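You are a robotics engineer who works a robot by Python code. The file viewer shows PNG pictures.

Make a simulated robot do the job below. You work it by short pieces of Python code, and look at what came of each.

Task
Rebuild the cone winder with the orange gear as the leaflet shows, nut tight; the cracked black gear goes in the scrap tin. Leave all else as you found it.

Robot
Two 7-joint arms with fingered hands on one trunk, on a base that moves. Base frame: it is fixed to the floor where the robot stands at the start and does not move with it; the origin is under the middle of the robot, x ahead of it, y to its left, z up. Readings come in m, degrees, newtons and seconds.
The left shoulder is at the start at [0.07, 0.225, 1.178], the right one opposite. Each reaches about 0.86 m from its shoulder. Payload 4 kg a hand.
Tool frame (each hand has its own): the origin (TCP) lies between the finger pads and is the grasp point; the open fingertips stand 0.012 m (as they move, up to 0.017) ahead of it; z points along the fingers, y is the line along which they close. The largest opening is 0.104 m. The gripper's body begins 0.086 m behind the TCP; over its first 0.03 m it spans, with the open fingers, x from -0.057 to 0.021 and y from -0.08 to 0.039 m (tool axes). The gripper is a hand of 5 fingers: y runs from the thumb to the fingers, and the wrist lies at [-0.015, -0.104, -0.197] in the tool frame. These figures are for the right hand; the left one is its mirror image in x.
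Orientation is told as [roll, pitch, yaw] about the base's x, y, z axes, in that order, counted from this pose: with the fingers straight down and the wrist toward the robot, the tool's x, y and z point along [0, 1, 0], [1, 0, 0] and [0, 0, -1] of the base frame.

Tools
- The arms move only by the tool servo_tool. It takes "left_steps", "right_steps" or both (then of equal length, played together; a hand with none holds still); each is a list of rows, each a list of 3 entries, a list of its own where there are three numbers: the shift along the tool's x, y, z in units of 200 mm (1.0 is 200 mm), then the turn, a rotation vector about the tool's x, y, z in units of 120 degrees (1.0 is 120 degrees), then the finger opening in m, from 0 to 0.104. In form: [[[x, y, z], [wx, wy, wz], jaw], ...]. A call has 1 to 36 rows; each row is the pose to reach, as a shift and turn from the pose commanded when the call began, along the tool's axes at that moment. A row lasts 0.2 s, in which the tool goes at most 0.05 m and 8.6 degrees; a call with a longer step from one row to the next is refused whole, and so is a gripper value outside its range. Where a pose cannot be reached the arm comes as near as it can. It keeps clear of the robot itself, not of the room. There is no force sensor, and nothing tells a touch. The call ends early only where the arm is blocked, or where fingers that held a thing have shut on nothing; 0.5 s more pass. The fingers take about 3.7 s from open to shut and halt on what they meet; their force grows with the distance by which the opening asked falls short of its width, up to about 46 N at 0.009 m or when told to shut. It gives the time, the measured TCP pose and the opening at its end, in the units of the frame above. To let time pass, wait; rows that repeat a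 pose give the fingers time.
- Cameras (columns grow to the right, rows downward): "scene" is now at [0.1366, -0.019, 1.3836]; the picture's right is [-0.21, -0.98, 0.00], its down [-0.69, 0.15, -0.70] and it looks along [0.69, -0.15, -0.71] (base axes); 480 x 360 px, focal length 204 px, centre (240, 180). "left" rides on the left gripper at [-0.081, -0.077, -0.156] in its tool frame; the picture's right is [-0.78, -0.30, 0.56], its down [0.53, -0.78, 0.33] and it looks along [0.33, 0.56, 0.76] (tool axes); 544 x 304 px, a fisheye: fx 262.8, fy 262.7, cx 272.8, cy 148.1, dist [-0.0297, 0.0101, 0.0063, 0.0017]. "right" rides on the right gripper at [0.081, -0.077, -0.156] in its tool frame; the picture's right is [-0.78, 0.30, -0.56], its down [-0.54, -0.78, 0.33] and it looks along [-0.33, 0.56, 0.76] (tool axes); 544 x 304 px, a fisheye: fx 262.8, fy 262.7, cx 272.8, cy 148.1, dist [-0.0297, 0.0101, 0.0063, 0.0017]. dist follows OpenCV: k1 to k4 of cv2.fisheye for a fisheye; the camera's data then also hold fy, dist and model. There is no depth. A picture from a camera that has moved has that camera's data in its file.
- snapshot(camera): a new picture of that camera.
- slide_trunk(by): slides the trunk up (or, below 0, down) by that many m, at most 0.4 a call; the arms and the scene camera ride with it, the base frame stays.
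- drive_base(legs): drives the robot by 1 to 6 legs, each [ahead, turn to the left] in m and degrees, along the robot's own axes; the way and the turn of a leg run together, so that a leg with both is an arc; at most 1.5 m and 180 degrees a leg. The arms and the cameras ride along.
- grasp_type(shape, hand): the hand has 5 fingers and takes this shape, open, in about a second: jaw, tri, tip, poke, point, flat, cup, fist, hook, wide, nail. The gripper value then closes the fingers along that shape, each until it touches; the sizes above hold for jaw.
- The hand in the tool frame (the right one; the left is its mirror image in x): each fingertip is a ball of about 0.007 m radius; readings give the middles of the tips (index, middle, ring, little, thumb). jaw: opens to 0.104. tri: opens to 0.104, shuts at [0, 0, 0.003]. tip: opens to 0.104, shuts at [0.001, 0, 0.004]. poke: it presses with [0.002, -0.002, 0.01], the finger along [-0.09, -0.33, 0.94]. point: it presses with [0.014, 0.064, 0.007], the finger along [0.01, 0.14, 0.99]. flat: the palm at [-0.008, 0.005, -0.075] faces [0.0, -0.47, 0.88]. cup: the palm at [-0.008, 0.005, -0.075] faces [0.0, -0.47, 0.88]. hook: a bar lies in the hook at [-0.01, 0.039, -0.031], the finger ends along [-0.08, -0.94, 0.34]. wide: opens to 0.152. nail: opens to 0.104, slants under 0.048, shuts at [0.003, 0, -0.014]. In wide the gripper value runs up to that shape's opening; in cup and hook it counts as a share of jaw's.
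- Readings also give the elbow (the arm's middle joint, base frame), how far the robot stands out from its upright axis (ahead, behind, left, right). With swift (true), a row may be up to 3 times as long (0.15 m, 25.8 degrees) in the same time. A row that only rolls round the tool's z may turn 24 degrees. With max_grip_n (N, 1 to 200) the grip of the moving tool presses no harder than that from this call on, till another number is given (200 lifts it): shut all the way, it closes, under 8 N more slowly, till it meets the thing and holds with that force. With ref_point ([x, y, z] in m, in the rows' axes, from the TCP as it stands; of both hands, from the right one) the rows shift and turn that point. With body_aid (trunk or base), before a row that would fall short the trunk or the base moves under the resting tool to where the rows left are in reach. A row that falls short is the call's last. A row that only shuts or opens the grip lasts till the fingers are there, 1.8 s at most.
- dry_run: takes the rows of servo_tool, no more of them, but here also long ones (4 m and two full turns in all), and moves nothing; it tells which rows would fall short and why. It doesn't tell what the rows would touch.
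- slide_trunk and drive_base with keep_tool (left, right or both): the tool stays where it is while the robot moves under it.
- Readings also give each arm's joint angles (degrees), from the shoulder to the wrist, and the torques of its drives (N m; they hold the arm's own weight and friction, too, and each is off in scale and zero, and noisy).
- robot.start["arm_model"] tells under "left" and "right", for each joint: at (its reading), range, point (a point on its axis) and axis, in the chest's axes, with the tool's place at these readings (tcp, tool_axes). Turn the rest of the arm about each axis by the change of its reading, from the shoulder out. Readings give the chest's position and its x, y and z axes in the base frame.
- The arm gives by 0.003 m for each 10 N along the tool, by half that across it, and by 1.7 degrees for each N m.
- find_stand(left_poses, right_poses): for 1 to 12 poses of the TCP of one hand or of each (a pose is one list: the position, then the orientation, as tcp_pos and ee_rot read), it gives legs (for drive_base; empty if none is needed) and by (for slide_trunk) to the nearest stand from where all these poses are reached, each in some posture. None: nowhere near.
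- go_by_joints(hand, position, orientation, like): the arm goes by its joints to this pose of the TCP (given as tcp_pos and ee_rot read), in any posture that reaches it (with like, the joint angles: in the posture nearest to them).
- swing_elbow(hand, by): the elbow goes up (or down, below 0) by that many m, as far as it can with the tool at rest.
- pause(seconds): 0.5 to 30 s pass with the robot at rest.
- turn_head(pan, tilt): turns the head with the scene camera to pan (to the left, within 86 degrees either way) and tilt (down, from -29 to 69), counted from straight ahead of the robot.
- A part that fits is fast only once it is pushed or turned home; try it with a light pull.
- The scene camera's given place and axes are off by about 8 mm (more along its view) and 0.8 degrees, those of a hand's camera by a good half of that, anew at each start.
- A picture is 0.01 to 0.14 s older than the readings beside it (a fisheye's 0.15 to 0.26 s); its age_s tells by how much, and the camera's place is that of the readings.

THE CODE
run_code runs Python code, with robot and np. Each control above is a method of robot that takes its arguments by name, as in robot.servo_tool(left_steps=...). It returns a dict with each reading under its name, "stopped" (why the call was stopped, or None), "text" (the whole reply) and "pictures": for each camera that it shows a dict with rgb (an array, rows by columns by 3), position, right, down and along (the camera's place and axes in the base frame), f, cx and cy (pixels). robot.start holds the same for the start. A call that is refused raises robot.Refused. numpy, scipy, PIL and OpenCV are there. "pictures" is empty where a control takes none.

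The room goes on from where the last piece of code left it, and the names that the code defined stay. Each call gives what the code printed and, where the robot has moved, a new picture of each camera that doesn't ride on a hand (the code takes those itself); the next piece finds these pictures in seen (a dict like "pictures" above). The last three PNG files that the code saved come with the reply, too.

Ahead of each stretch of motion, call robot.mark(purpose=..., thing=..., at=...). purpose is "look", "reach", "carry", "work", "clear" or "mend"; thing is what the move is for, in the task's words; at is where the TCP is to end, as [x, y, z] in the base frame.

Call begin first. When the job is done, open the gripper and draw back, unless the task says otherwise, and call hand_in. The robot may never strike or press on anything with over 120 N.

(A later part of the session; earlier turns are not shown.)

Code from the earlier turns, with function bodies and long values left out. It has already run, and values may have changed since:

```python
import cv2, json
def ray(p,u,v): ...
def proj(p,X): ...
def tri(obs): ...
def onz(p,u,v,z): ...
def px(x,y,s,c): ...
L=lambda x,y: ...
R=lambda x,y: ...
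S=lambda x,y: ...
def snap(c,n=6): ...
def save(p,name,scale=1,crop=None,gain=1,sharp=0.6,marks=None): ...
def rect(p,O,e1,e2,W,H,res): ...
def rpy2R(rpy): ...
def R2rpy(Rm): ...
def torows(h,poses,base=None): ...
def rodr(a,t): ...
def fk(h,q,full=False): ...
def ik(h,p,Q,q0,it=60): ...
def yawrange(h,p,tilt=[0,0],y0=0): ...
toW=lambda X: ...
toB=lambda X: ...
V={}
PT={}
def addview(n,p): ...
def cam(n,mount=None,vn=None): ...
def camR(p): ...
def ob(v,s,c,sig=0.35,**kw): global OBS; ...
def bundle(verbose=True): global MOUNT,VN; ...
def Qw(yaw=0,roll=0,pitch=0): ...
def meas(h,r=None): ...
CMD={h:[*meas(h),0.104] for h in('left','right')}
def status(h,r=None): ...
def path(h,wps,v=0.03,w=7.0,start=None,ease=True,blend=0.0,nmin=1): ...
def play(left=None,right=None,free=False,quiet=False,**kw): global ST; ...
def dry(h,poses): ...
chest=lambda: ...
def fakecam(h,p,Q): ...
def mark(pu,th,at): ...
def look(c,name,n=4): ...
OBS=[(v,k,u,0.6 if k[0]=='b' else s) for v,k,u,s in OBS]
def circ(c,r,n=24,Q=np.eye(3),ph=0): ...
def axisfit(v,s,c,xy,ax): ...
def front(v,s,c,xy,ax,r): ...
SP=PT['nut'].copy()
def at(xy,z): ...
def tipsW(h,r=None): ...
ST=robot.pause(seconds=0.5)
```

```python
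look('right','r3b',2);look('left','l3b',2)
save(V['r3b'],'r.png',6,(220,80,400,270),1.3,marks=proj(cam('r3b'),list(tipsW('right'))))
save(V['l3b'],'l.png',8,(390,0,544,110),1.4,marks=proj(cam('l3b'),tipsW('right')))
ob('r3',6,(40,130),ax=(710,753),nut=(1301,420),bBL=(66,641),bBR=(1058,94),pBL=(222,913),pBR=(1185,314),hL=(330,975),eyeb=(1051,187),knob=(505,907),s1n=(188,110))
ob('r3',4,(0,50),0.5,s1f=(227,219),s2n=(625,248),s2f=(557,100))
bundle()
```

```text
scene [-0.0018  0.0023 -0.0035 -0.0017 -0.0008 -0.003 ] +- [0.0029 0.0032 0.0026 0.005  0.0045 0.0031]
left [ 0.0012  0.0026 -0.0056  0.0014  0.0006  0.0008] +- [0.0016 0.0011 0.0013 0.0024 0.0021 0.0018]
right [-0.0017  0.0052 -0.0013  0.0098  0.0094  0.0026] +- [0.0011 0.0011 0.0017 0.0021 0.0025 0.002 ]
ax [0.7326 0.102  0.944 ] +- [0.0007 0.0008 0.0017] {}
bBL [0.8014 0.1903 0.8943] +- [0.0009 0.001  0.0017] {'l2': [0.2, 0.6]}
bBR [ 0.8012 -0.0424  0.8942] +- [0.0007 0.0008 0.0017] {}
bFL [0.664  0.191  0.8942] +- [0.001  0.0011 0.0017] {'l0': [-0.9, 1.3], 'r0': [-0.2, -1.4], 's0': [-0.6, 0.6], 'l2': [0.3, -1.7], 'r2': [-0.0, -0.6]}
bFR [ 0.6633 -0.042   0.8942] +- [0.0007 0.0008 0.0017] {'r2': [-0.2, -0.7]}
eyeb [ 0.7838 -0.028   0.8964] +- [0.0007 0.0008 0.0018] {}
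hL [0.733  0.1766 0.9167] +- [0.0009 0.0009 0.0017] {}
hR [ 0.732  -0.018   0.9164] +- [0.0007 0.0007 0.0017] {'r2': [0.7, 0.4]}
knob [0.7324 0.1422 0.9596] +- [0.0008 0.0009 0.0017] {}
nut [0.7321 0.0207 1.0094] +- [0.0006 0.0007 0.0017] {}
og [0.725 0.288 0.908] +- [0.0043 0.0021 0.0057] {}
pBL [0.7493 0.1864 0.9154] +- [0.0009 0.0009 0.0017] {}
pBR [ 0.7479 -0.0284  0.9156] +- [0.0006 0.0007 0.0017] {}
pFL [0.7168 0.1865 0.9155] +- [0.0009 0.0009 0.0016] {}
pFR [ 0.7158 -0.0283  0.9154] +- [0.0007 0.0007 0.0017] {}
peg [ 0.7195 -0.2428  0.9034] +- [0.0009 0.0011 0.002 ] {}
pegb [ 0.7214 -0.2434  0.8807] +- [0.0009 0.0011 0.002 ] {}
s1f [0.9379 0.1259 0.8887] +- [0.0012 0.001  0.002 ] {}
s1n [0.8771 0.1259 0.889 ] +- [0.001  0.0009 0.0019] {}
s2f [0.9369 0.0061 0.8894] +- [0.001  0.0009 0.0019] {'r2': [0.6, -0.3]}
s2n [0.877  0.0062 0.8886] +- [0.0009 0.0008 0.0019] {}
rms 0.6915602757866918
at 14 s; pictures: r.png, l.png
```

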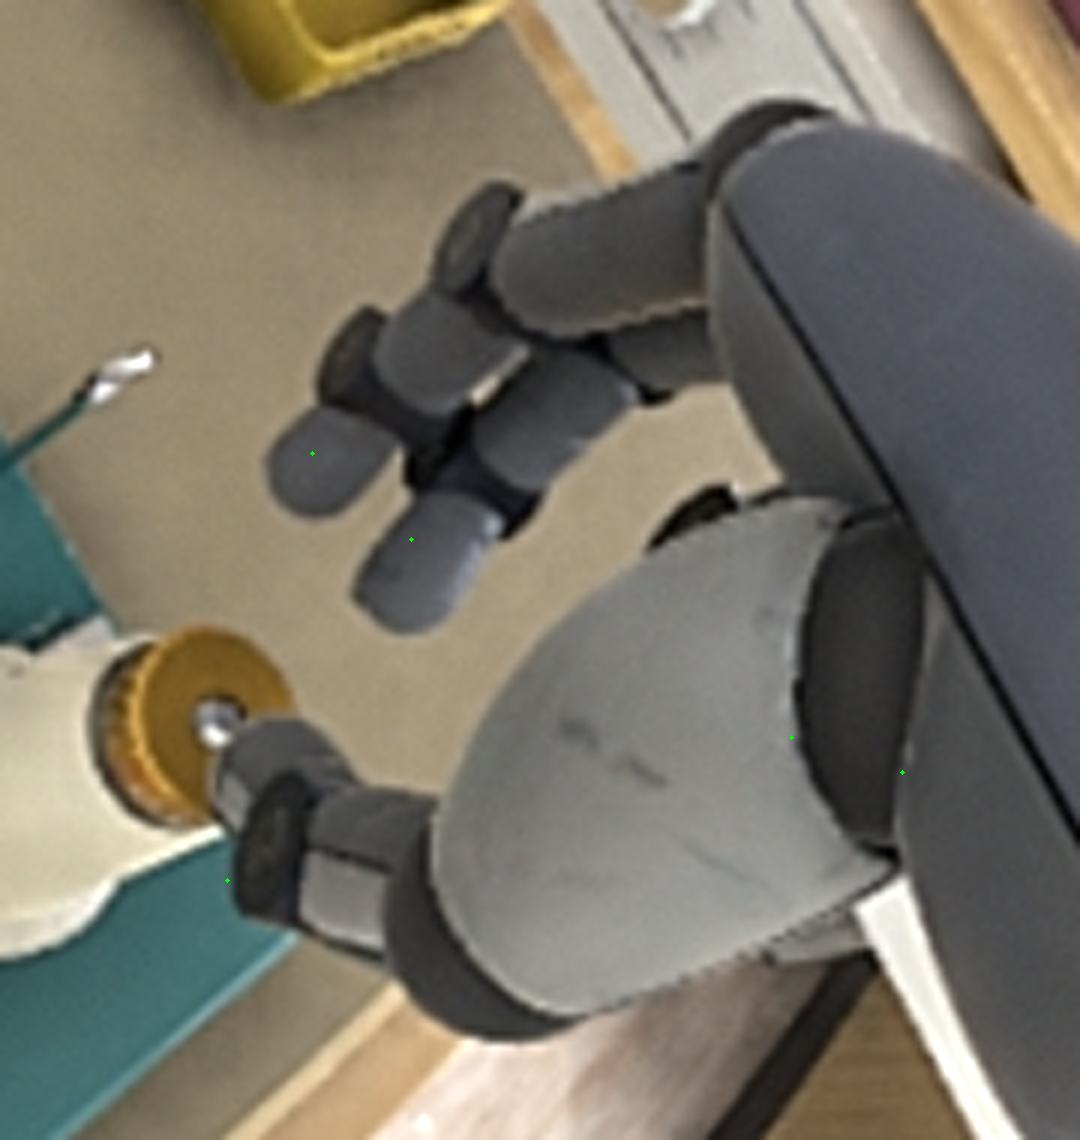

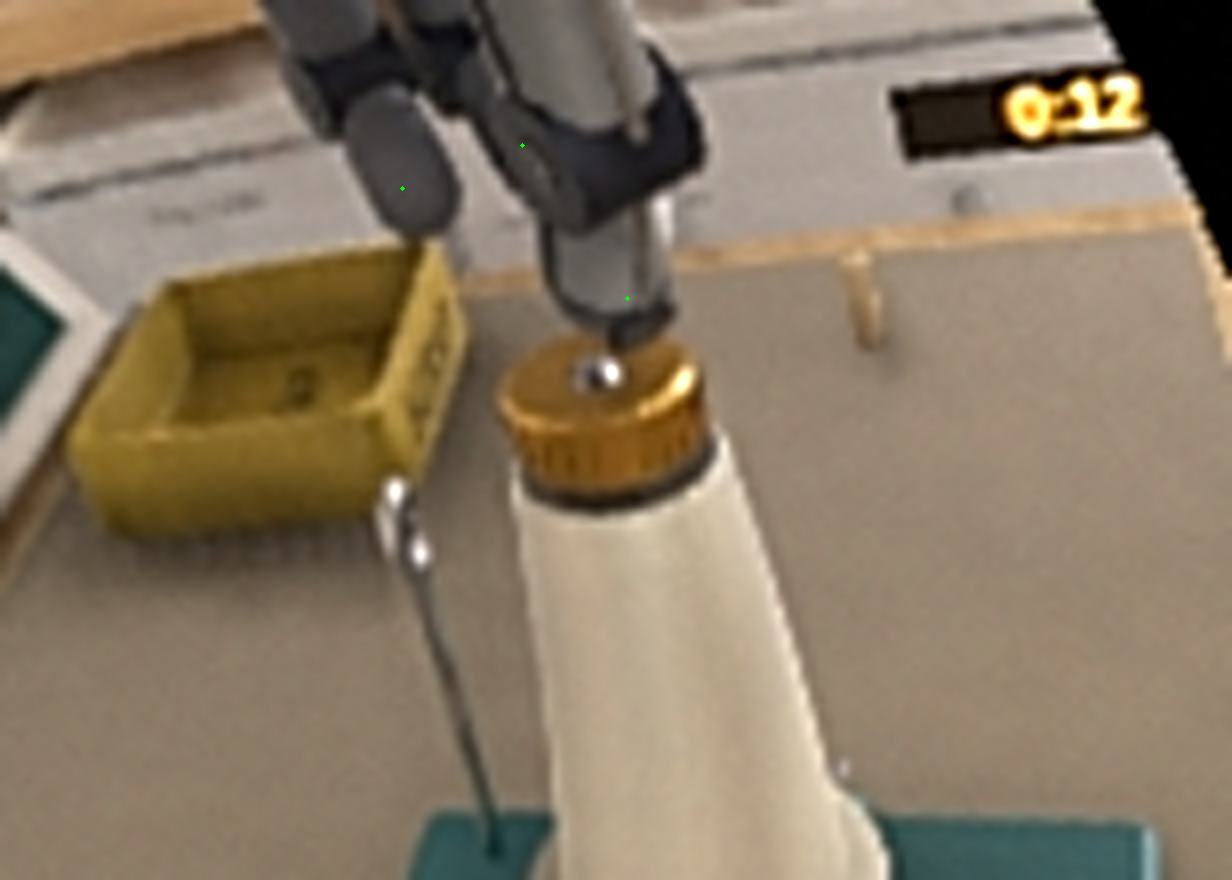

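```python
ST=robot.pause(seconds=0.5);status('right');print(ST['right_fingertips'])
look('right','r3b',1)
save(V['r3b'],'r.png',5,(220,80,400,270),1.3,marks=proj(cam('r3b'),list(tipsW('right'))))
save(V['r2'],'l.png',5,(200,90,400,300),1.3,marks=proj(cam('r2'),list(tipsW('right',V['r2']['st']))))
save(V['l3b'],'s.png',5,(180,90,380,300),1.3,marks=proj(cam('l3b'),list(tipsW('left'))))
print(ST['left_fingertips'])
```

```text
right t 14.9 pos [0.7329 0.0215 1.0337] rpy [ -0.1   0.  -59.7] err mm [ 0.6  0.5 -0.2] rot [-0.   0.1  0.2] w 0.0443 stopped None 
   q [112.5, 5.3, -106.2, 93.2, 89.6, -105.2, 141.4] tau [15.15, 1.75, 5.71, -3.84, -0.51, -0.55, 0.02]
[[0.0086, 0.0284, 0.0041], [-0.0093, 0.0287, 0.0045], [-0.0252, -0.0073, -0.0553], [-0.0357, -0.008, -0.0621], [0.0, -0.0298, 0.0027]]
[[-0.0065, 0.0366, 0.0038], [0.0104, 0.0365, 0.0042], [0.0275, 0.0382, 0.0001], [0.0436, 0.0398, -0.0123], [-0.0002, -0.0377, 0.0038]]
at 15 s; pictures: scene, r.png, l.png, s.png
```

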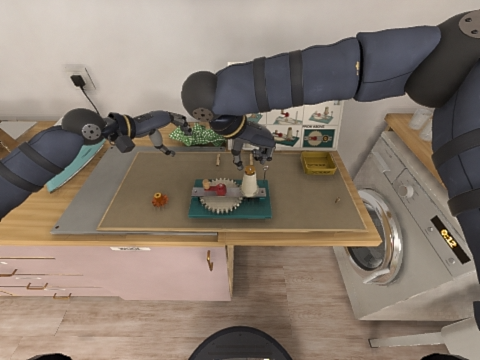

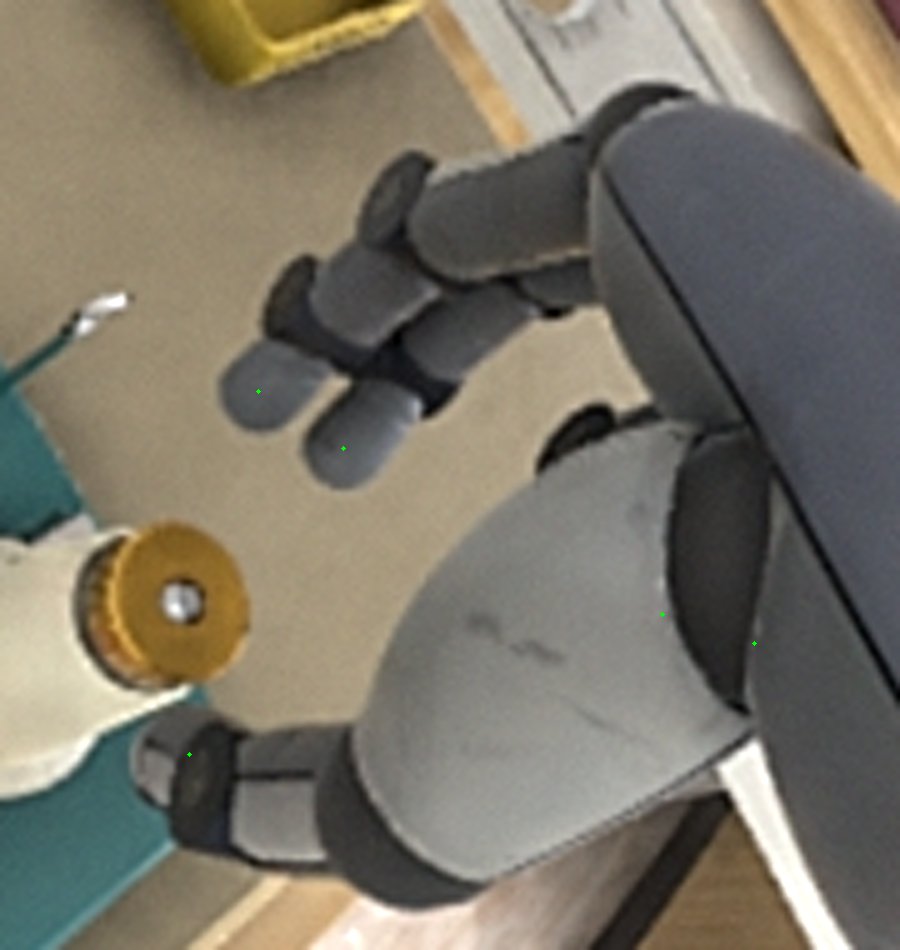

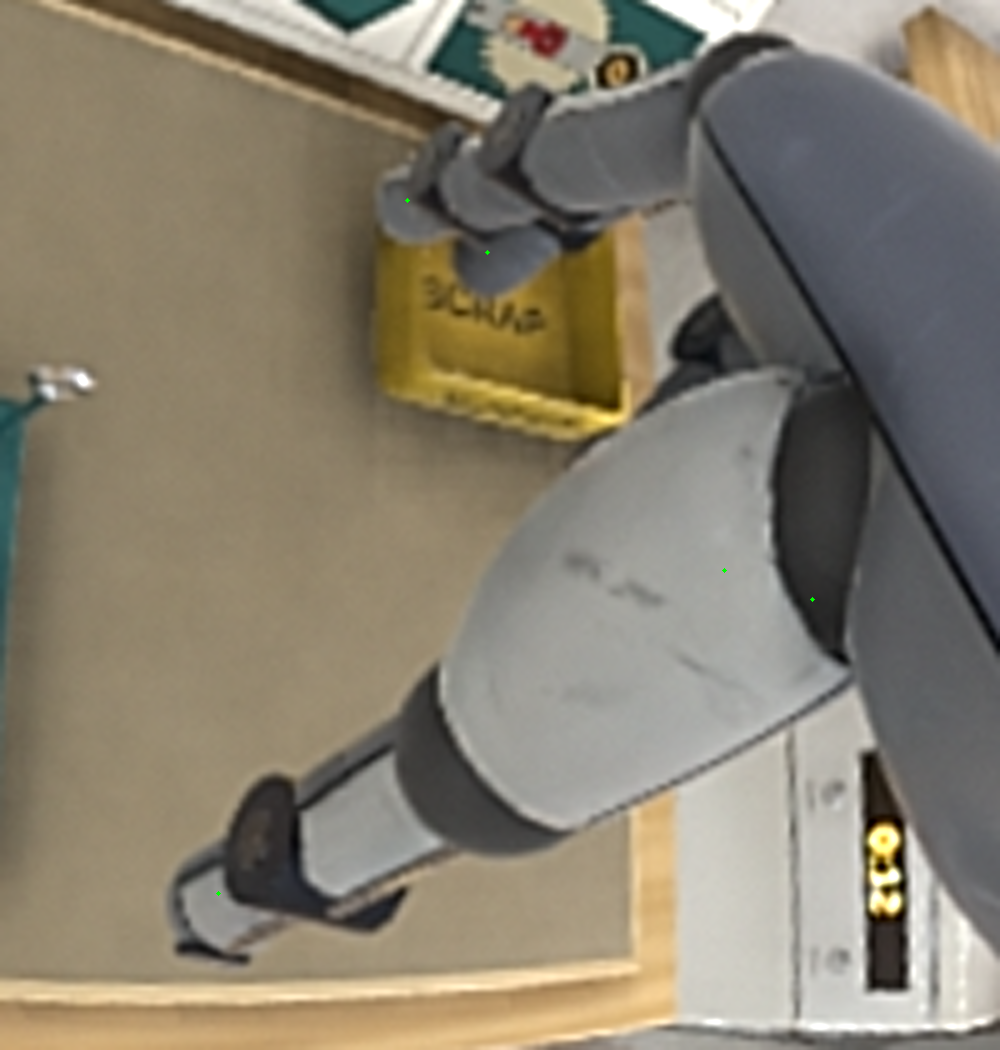

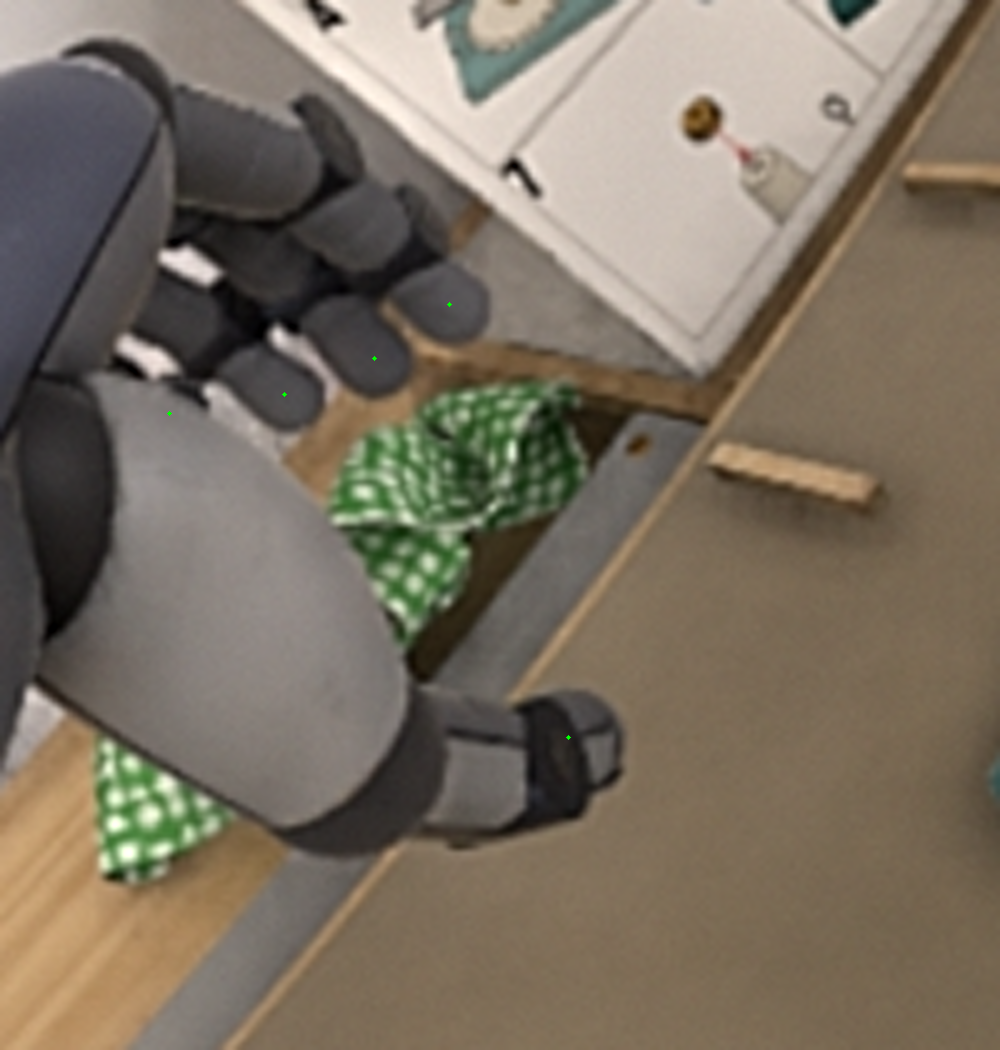

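```python
SP=PT['nut'].copy()
CMD['right'][0]=CMD['right'][0]+[0.0003,0.0003,0]
GC=np.array([0,0.001,0])
def nutpose(a,z,w): Q=Qw(a);return (at(SP,z)-Q@GC,Q,w)
robot.start.update({"left joints allow a turn about the tool's z of":0,"right joints allow a turn about the tool's z of":0})
mark('reach','nut',at(SP,1.010))
play(right=path('right',[nutpose(-60,1.010,0.044)],v=0.008)+[nutpose(-60,1.010,0.0)],max_grip_n=20)
print(ST['right_fingertips'])
look('left','l4',2);look('right','r4',2)
save(V['l4'],'l.png',8,(410,0,530,100),1.4,marks=proj(cam('l4'),tipsW('right')));save(V['r4'],'r.png',7,(190,110,370,260),1.2,marks=proj(cam('r4'),list(PT.values())+list(tipsW('right'))))
```

```text
right t 17.9 pos [0.7306 0.0218 1.011 ] rpy [ -0.1  -0.2 -60.1] err mm [-1.   0.2  1. ] rot [-0.2 -0.  -0.1] w 0.0195 stopped None 
   q [110.2, 4.8, -107.5, 93.7, 88.1, -104.2, 143.5] tau [14.52, 1.55, 5.54, -3.21, -0.28, -0.06, -0.03]
[[0.0089, 0.0163, 0.0041], [-0.0095, 0.0161, 0.004], [-0.0238, -0.007, -0.0599], [-0.0357, -0.0087, -0.0663], [-0.0001, -0.0178, 0.0028]]
at 18 s; pictures: scene, l.png, r.png
```

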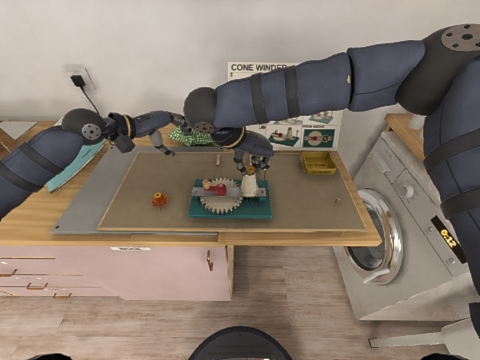

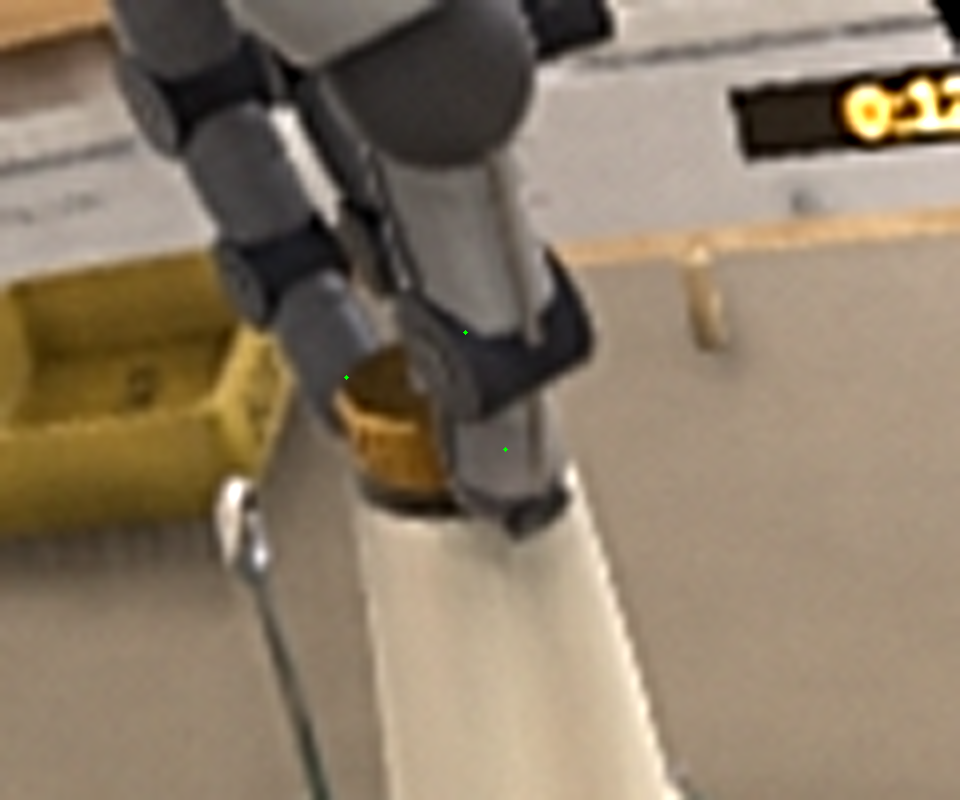

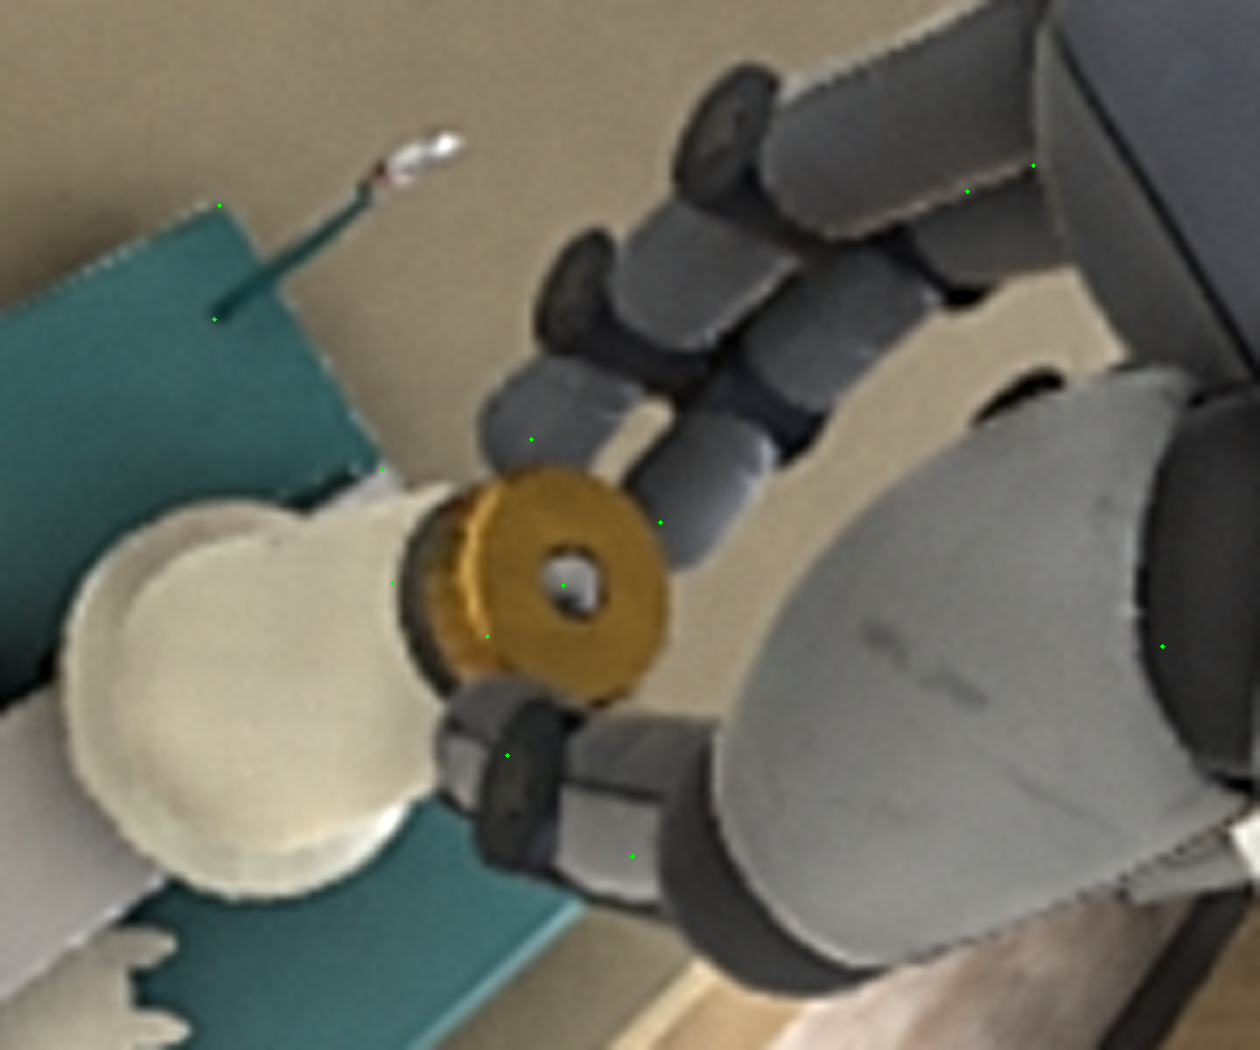

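```python
def turn(a0,a1,z0,z1,w,step=10):
    n=int(np.ceil(abs(a1-a0)/step));wt=np.r_[0.5,np.ones(max(n-1,0)),0.5];s=np.cumsum(wt)/wt.sum()
    return [nutpose(a0+(a1-a0)*t,z0+(z1-z0)*t,w) for t in s]
mark('work','nut',at(SP,1.010))
play(right=turn(-60,-20,1.010,1.010,0.0,8));print(ST['right_fingertips'])
look('left','l5',2);look('right','r5',2)
save(V['l5'],'l.png',4,(340,0,544,304),1.4,marks=proj(cam('l2'),list(PT.values())));save(V['r5'],'r.png',4,(30,80,370,304),1.2,marks=proj(cam('r5'),list(PT.values())+list(tipsW('right'))))
```

```text
right t 19.7 pos [0.731  0.0184 1.0083] rpy [ -0.1   0.1 -20.5] err mm [-0.2 -2.7 -1.7] rot [-0.1  0.1 -0.5] w 0.0179 stopped None 
   q [113.0, 15.7, -108.5, 110.3, 72.6, -86.3, 115.4] tau [14.85, 0.29, 6.85, -3.24, -0.98, 0.59, -0.18]
[[0.0081, 0.0167, 0.0041], [-0.0096, 0.0128, 0.0034], [-0.0247, -0.0029, -0.0659], [-0.0373, -0.0057, -0.0703], [0.006, -0.0161, 0.0023]]
at 20 s; pictures: scene, l.png, r.png
```

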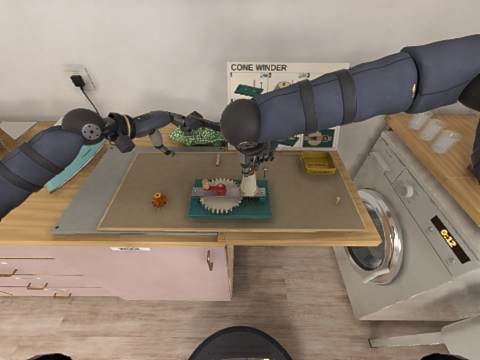

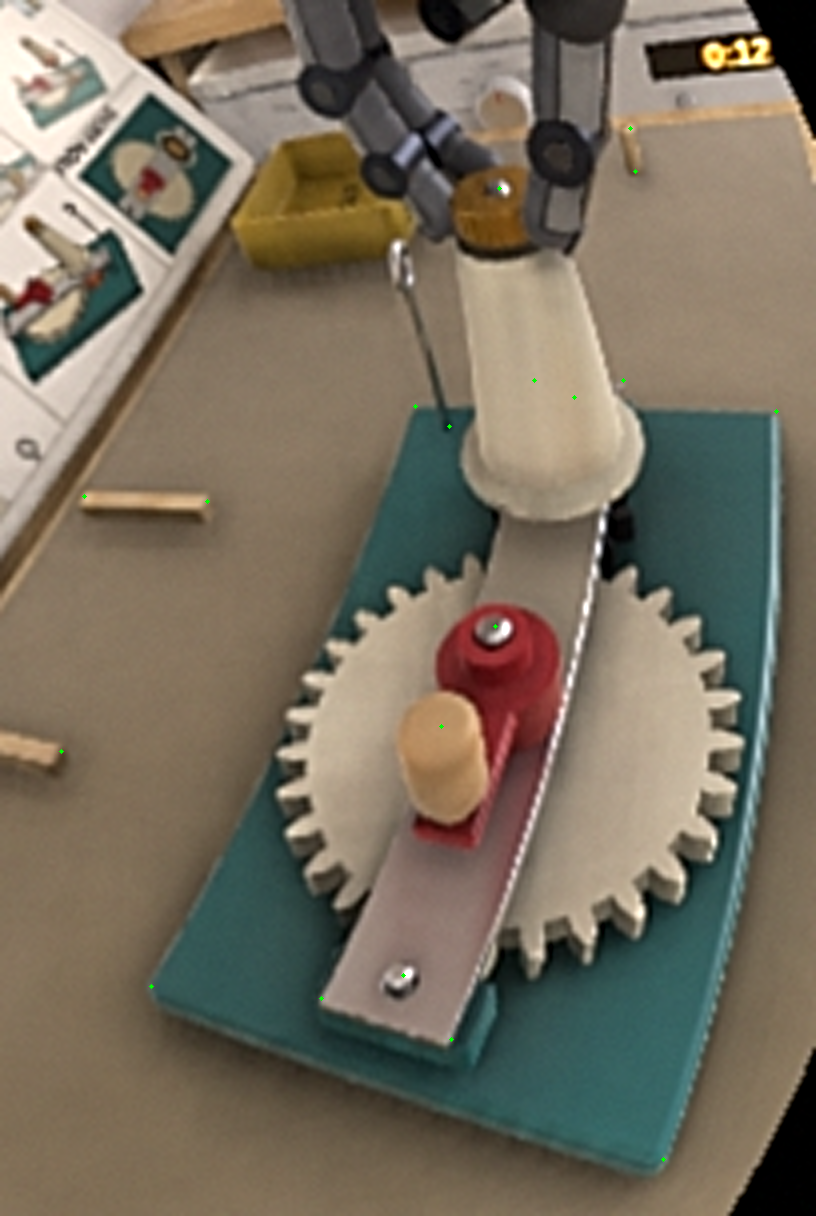

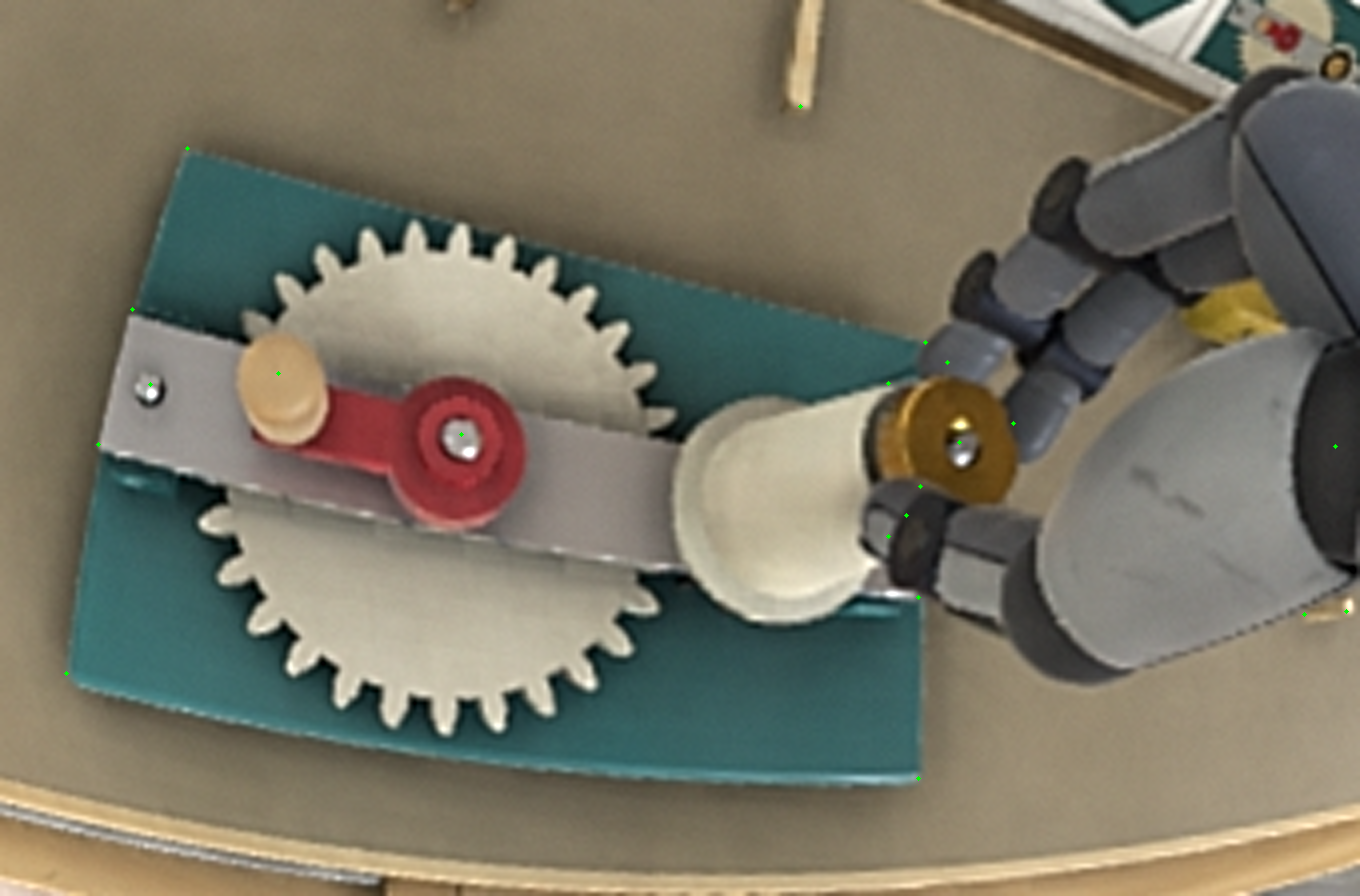

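```python
def shift(a,b,box):
    g=lambda n:cv2.cvtColor(V[n]['rgb'].astype(np.float32),cv2.COLOR_RGB2GRAY)[box[1]:box[3],box[0]:box[2]]
    try:
        _,M=cv2.findTransformECC(g(a),g(b),np.eye(2,3,dtype=np.float32),cv2.MOTION_TRANSLATION);return M[:,2].round(2)
    except Exception as e: return None
BOX=dict(pinL=(415,228,468,268),cornerFR=(515,92,540,120),eye=(432,55,455,112),leaf=(220,40,300,120),stick=(315,170,365,200),crank=(445,148,485,185))
for a in('l4','l5'): print({k:shift('l2',a,b) for k,b in BOX.items()})
def side(names,crop,s,fn,gain=1.4):
    save(np.concatenate([V[n]['rgb'][crop[1]:crop[3],crop[0]:crop[2]] for n in names],1),fn,s,gain=gain)
side(['l2','l4','l5'],(440,28,490,78),10,'l.png');side(['r4','r5'],(235,155,305,230),10,'r.png')
```

```text
{'pinL': array([-0.15, -0.04], dtype=float32), 'cornerFR': array([-0.37,  0.12], dtype=float32), 'eye': array([-0.12,  0.44], dtype=float32), 'leaf': array([-0.1 ,  0.11], dtype=float32), 'stick': array([-0.12,  0.15], dtype=float32), 'crank': array([-0.19,  0.1 ], dtype=float32)}
{'pinL': array([-0.38,  0.85], dtype=float32), 'cornerFR': array([-0.39,  0.47], dtype=float32), 'eye': array([-0.14,  0.96], dtype=float32), 'leaf': array([-0.36,  0.36], dtype=float32), 'stick': array([-0.25,  0.74], dtype=float32), 'crank': array([-0.32,  0.83], dtype=float32)}
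at 20 s; pictures: l.png, r.png
```

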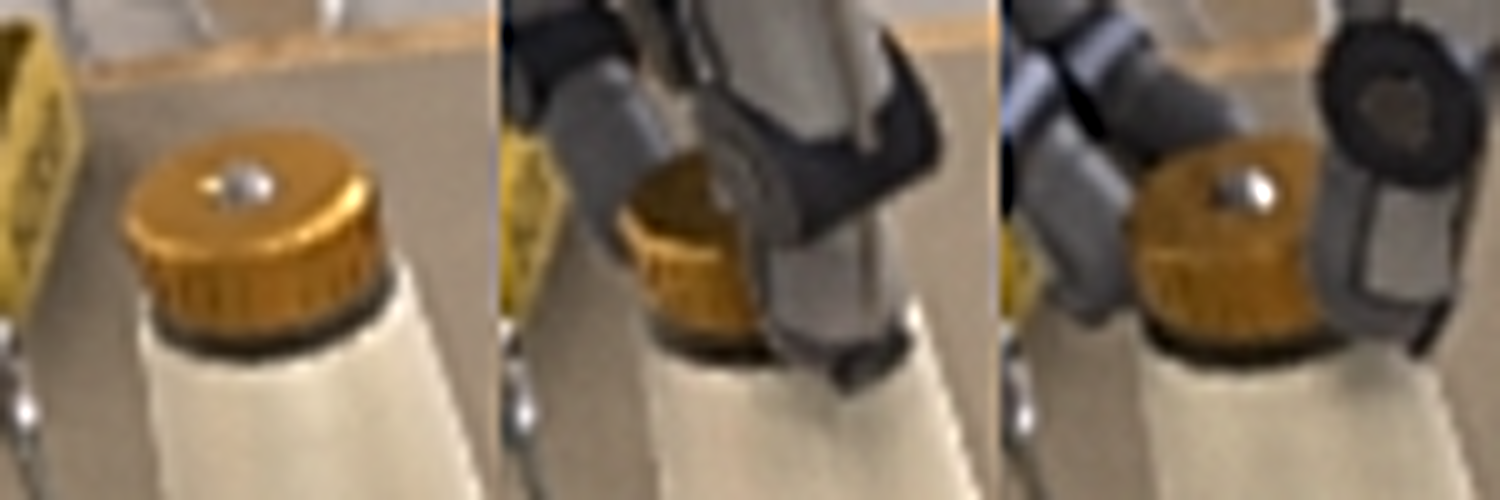

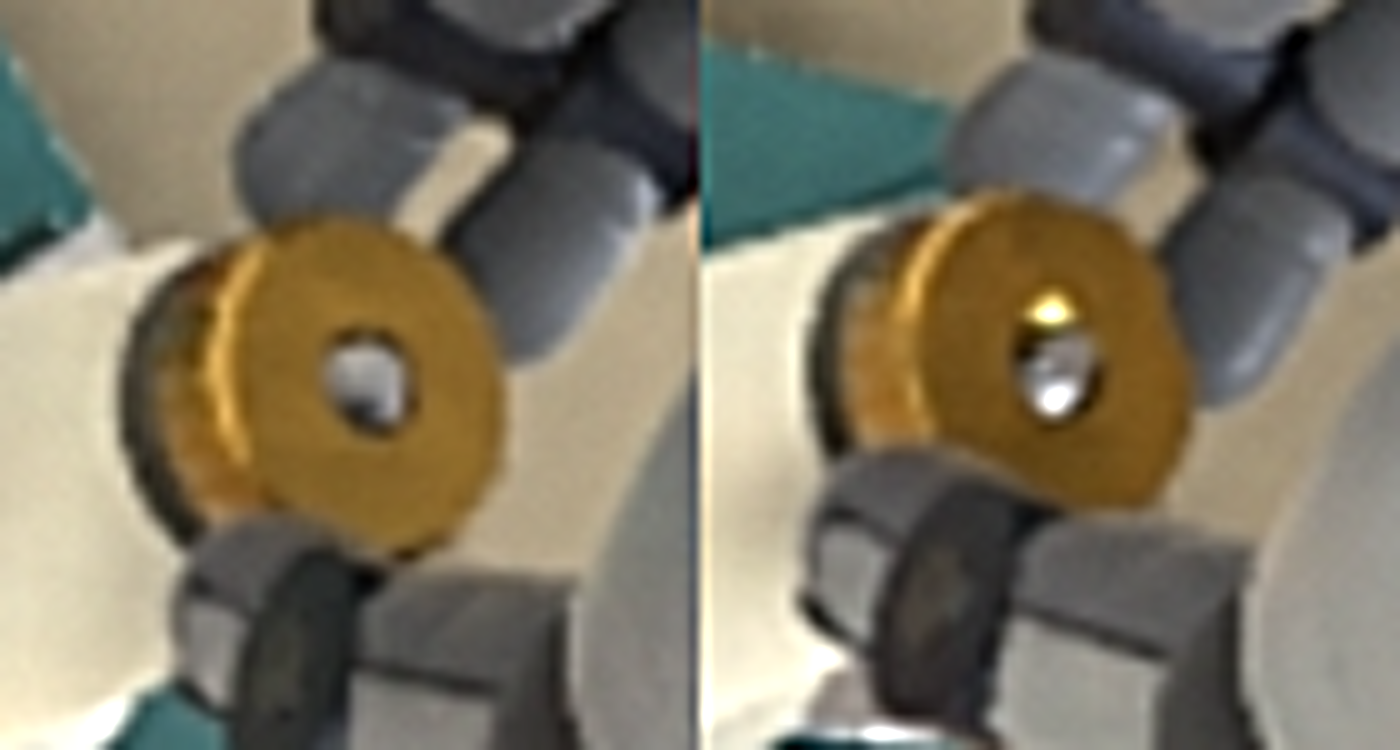

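```python
CMD['right'][0]=CMD['right'][0]+[0,-0.0015,-0.001]
play(right=turn(-20,40,1.010,1.0103,0.0,8));print(ST['right_fingertips'],chest(),ST['robot x, y, heading'])
look('left','l6',2);look('right','r6',2)
print({k:shift('l2','l6',b) for k,b in BOX.items()})
side(['l2','l5','l6'],(435,28,495,78),8,'l.png');save(V['r6'],'r.png',4,(30,40,370,304),1.2,marks=proj(cam('r6'),list(PT.values())+list(tipsW('right'))))
```

```text
right t 22.0 pos [0.7321 0.021  1.0115] rpy [-0.2 -0.2 40. ] err mm [0.8 0.9 1.2] rot [-0.  -0.3 -0. ] w 0.0186 stopped None 
   q [110.5, 33.4, -108.2, 113.8, 75.0, -49.6, 49.4] tau [13.23, -0.76, 7.27, -2.24, -0.06, 0.85, 0.15]
[[0.0091, 0.0159, 0.0042], [-0.0094, 0.0151, 0.003], [-0.0247, -0.0029, -0.0659], [-0.0373, -0.0057, -0.0703], [-0.0015, -0.0165, 0.0017]] [0.2278 0.0427 1.1768] [0.227, -0.041, -21.0]
{'pinL': array([0.04, 0.51], dtype=float32), 'cornerFR': array([0.25, 0.2 ], dtype=float32), 'eye': array([0.42, 1.91], dtype=float32), 'leaf': array([-0.27, -0.06], dtype=float32), 'stick': array([-0.09,  0.34], dtype=float32), 'crank': array([0.25, 0.31], dtype=float32)}
at 22 s; pictures: scene, l.png, r.png
```

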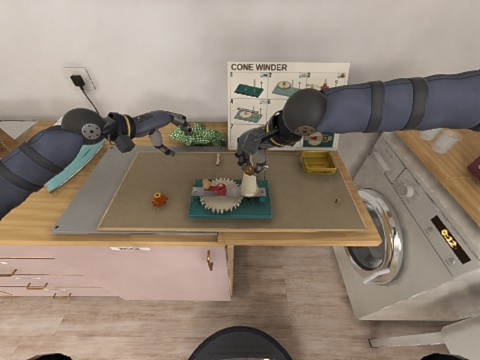

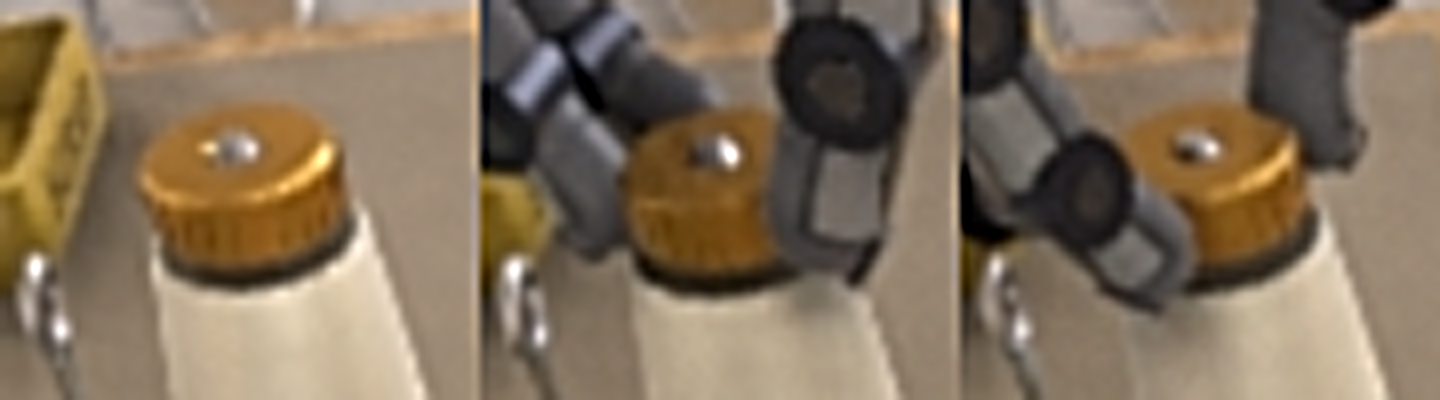

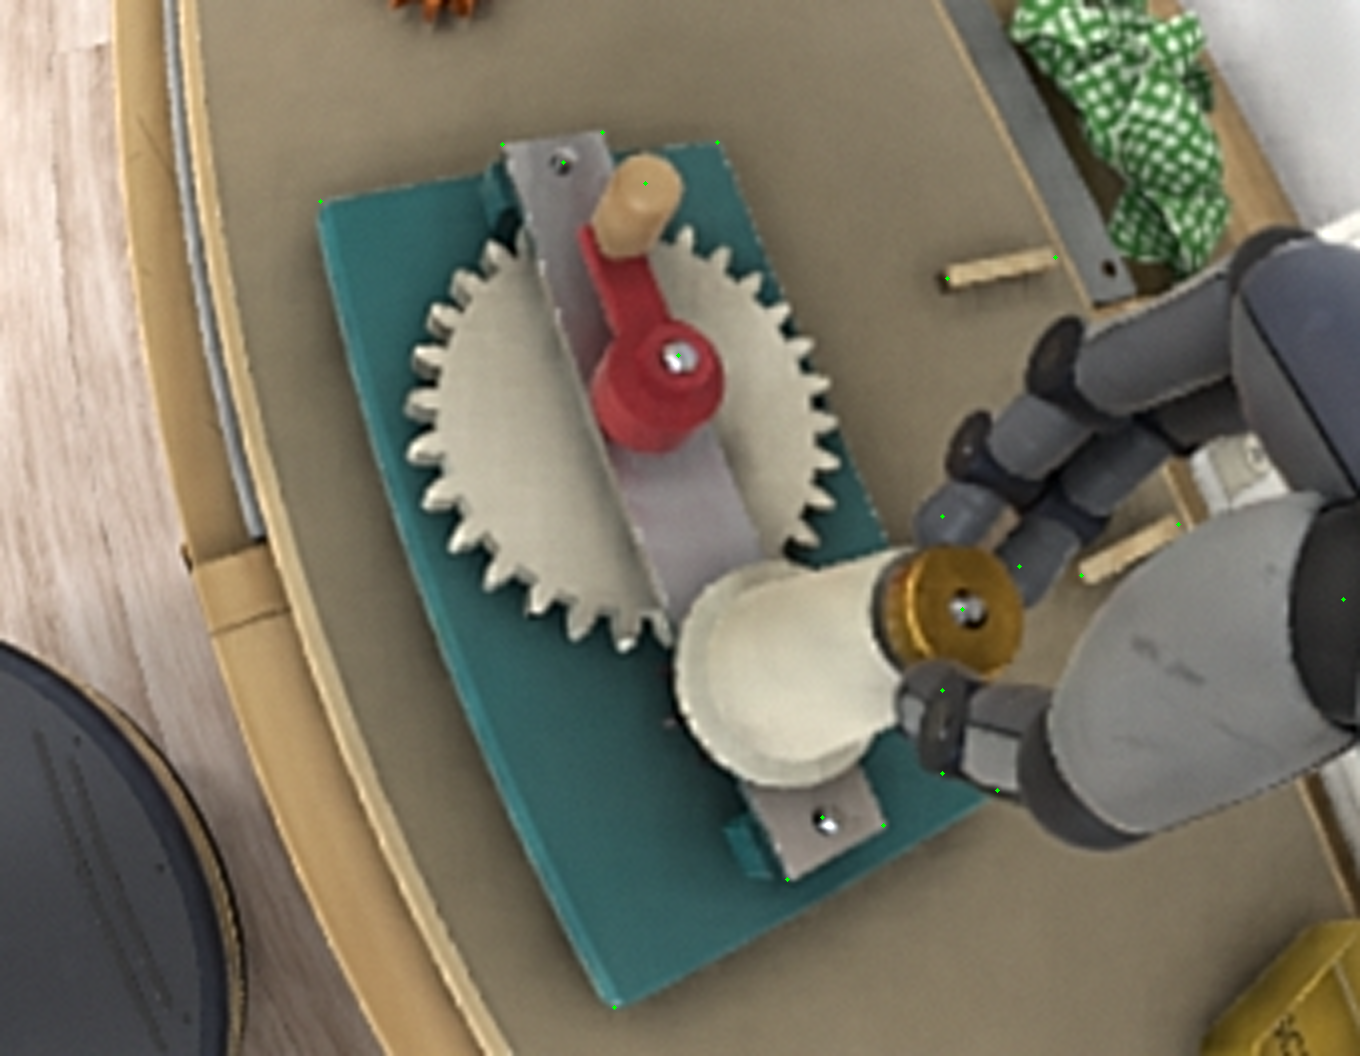

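```python
CMD['right'][0]=CMD['right'][0]+[0.0004,0.0006,0.0006]
ps=turn(40,120,1.0103,1.0106,0.0,10)
r=robot.dry_run(right_steps=torows('right',ps));print(r['text'].split('\n')[0])
if 'every row' not in r['text']: ps=turn(40,100,1.0103,1.0106,0.0,10)
play(right=ps);print(ST['right_fingertips'])
look('left','l7',3);look('right','r7',3)
print({k:shift('l2','l7',b) for k,b in BOX.items()})
side(['l2','l6','l7'],(435,28,495,78),8,'l.png');save(V['r7'],'r.png',4,(30,0,370,304),1.2,marks=proj(cam('r7'),list(PT.values())+list(tipsW('right'))));side(['r4','r6','r7'],(235,155,305,230),7,'s.png')
```

```text
every row is in reach
right t 24.2 pos [0.7351 0.022  1.0115] rpy [ -0.4  -0.4 119.7] err mm [2.5 2.2 0.9] rot [ 0.5 -0.1 -0.3] w 0.0169 stopped None 
   q [93.2, 25.8, -89.2, 81.0, 126.5, -76.6, -67.8] tau [15.57, -0.33, 6.66, -0.8, 1.07, -0.46, 0.14]
[[0.008, 0.0154, 0.004], [-0.0093, 0.0155, 0.0041], [-0.0247, -0.0029, -0.0659], [-0.0373, -0.0057, -0.0703], [0.0004, -0.0167, 0.0025]]
{'pinL': array([ 0.63, -0.71], dtype=float32), 'cornerFR': array([ 0.4 , -0.25], dtype=float32), 'eye': array([ 0.41, -0.4 ], dtype=float32), 'leaf': array([ 0.25, -0.51], dtype=float32), 'stick': array([ 0.4, -0.4], dtype=float32), 'crank': array([ 0.64, -0.85], dtype=float32)}
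at 24 s; pictures: scene, l.png, r.png, s.png
```

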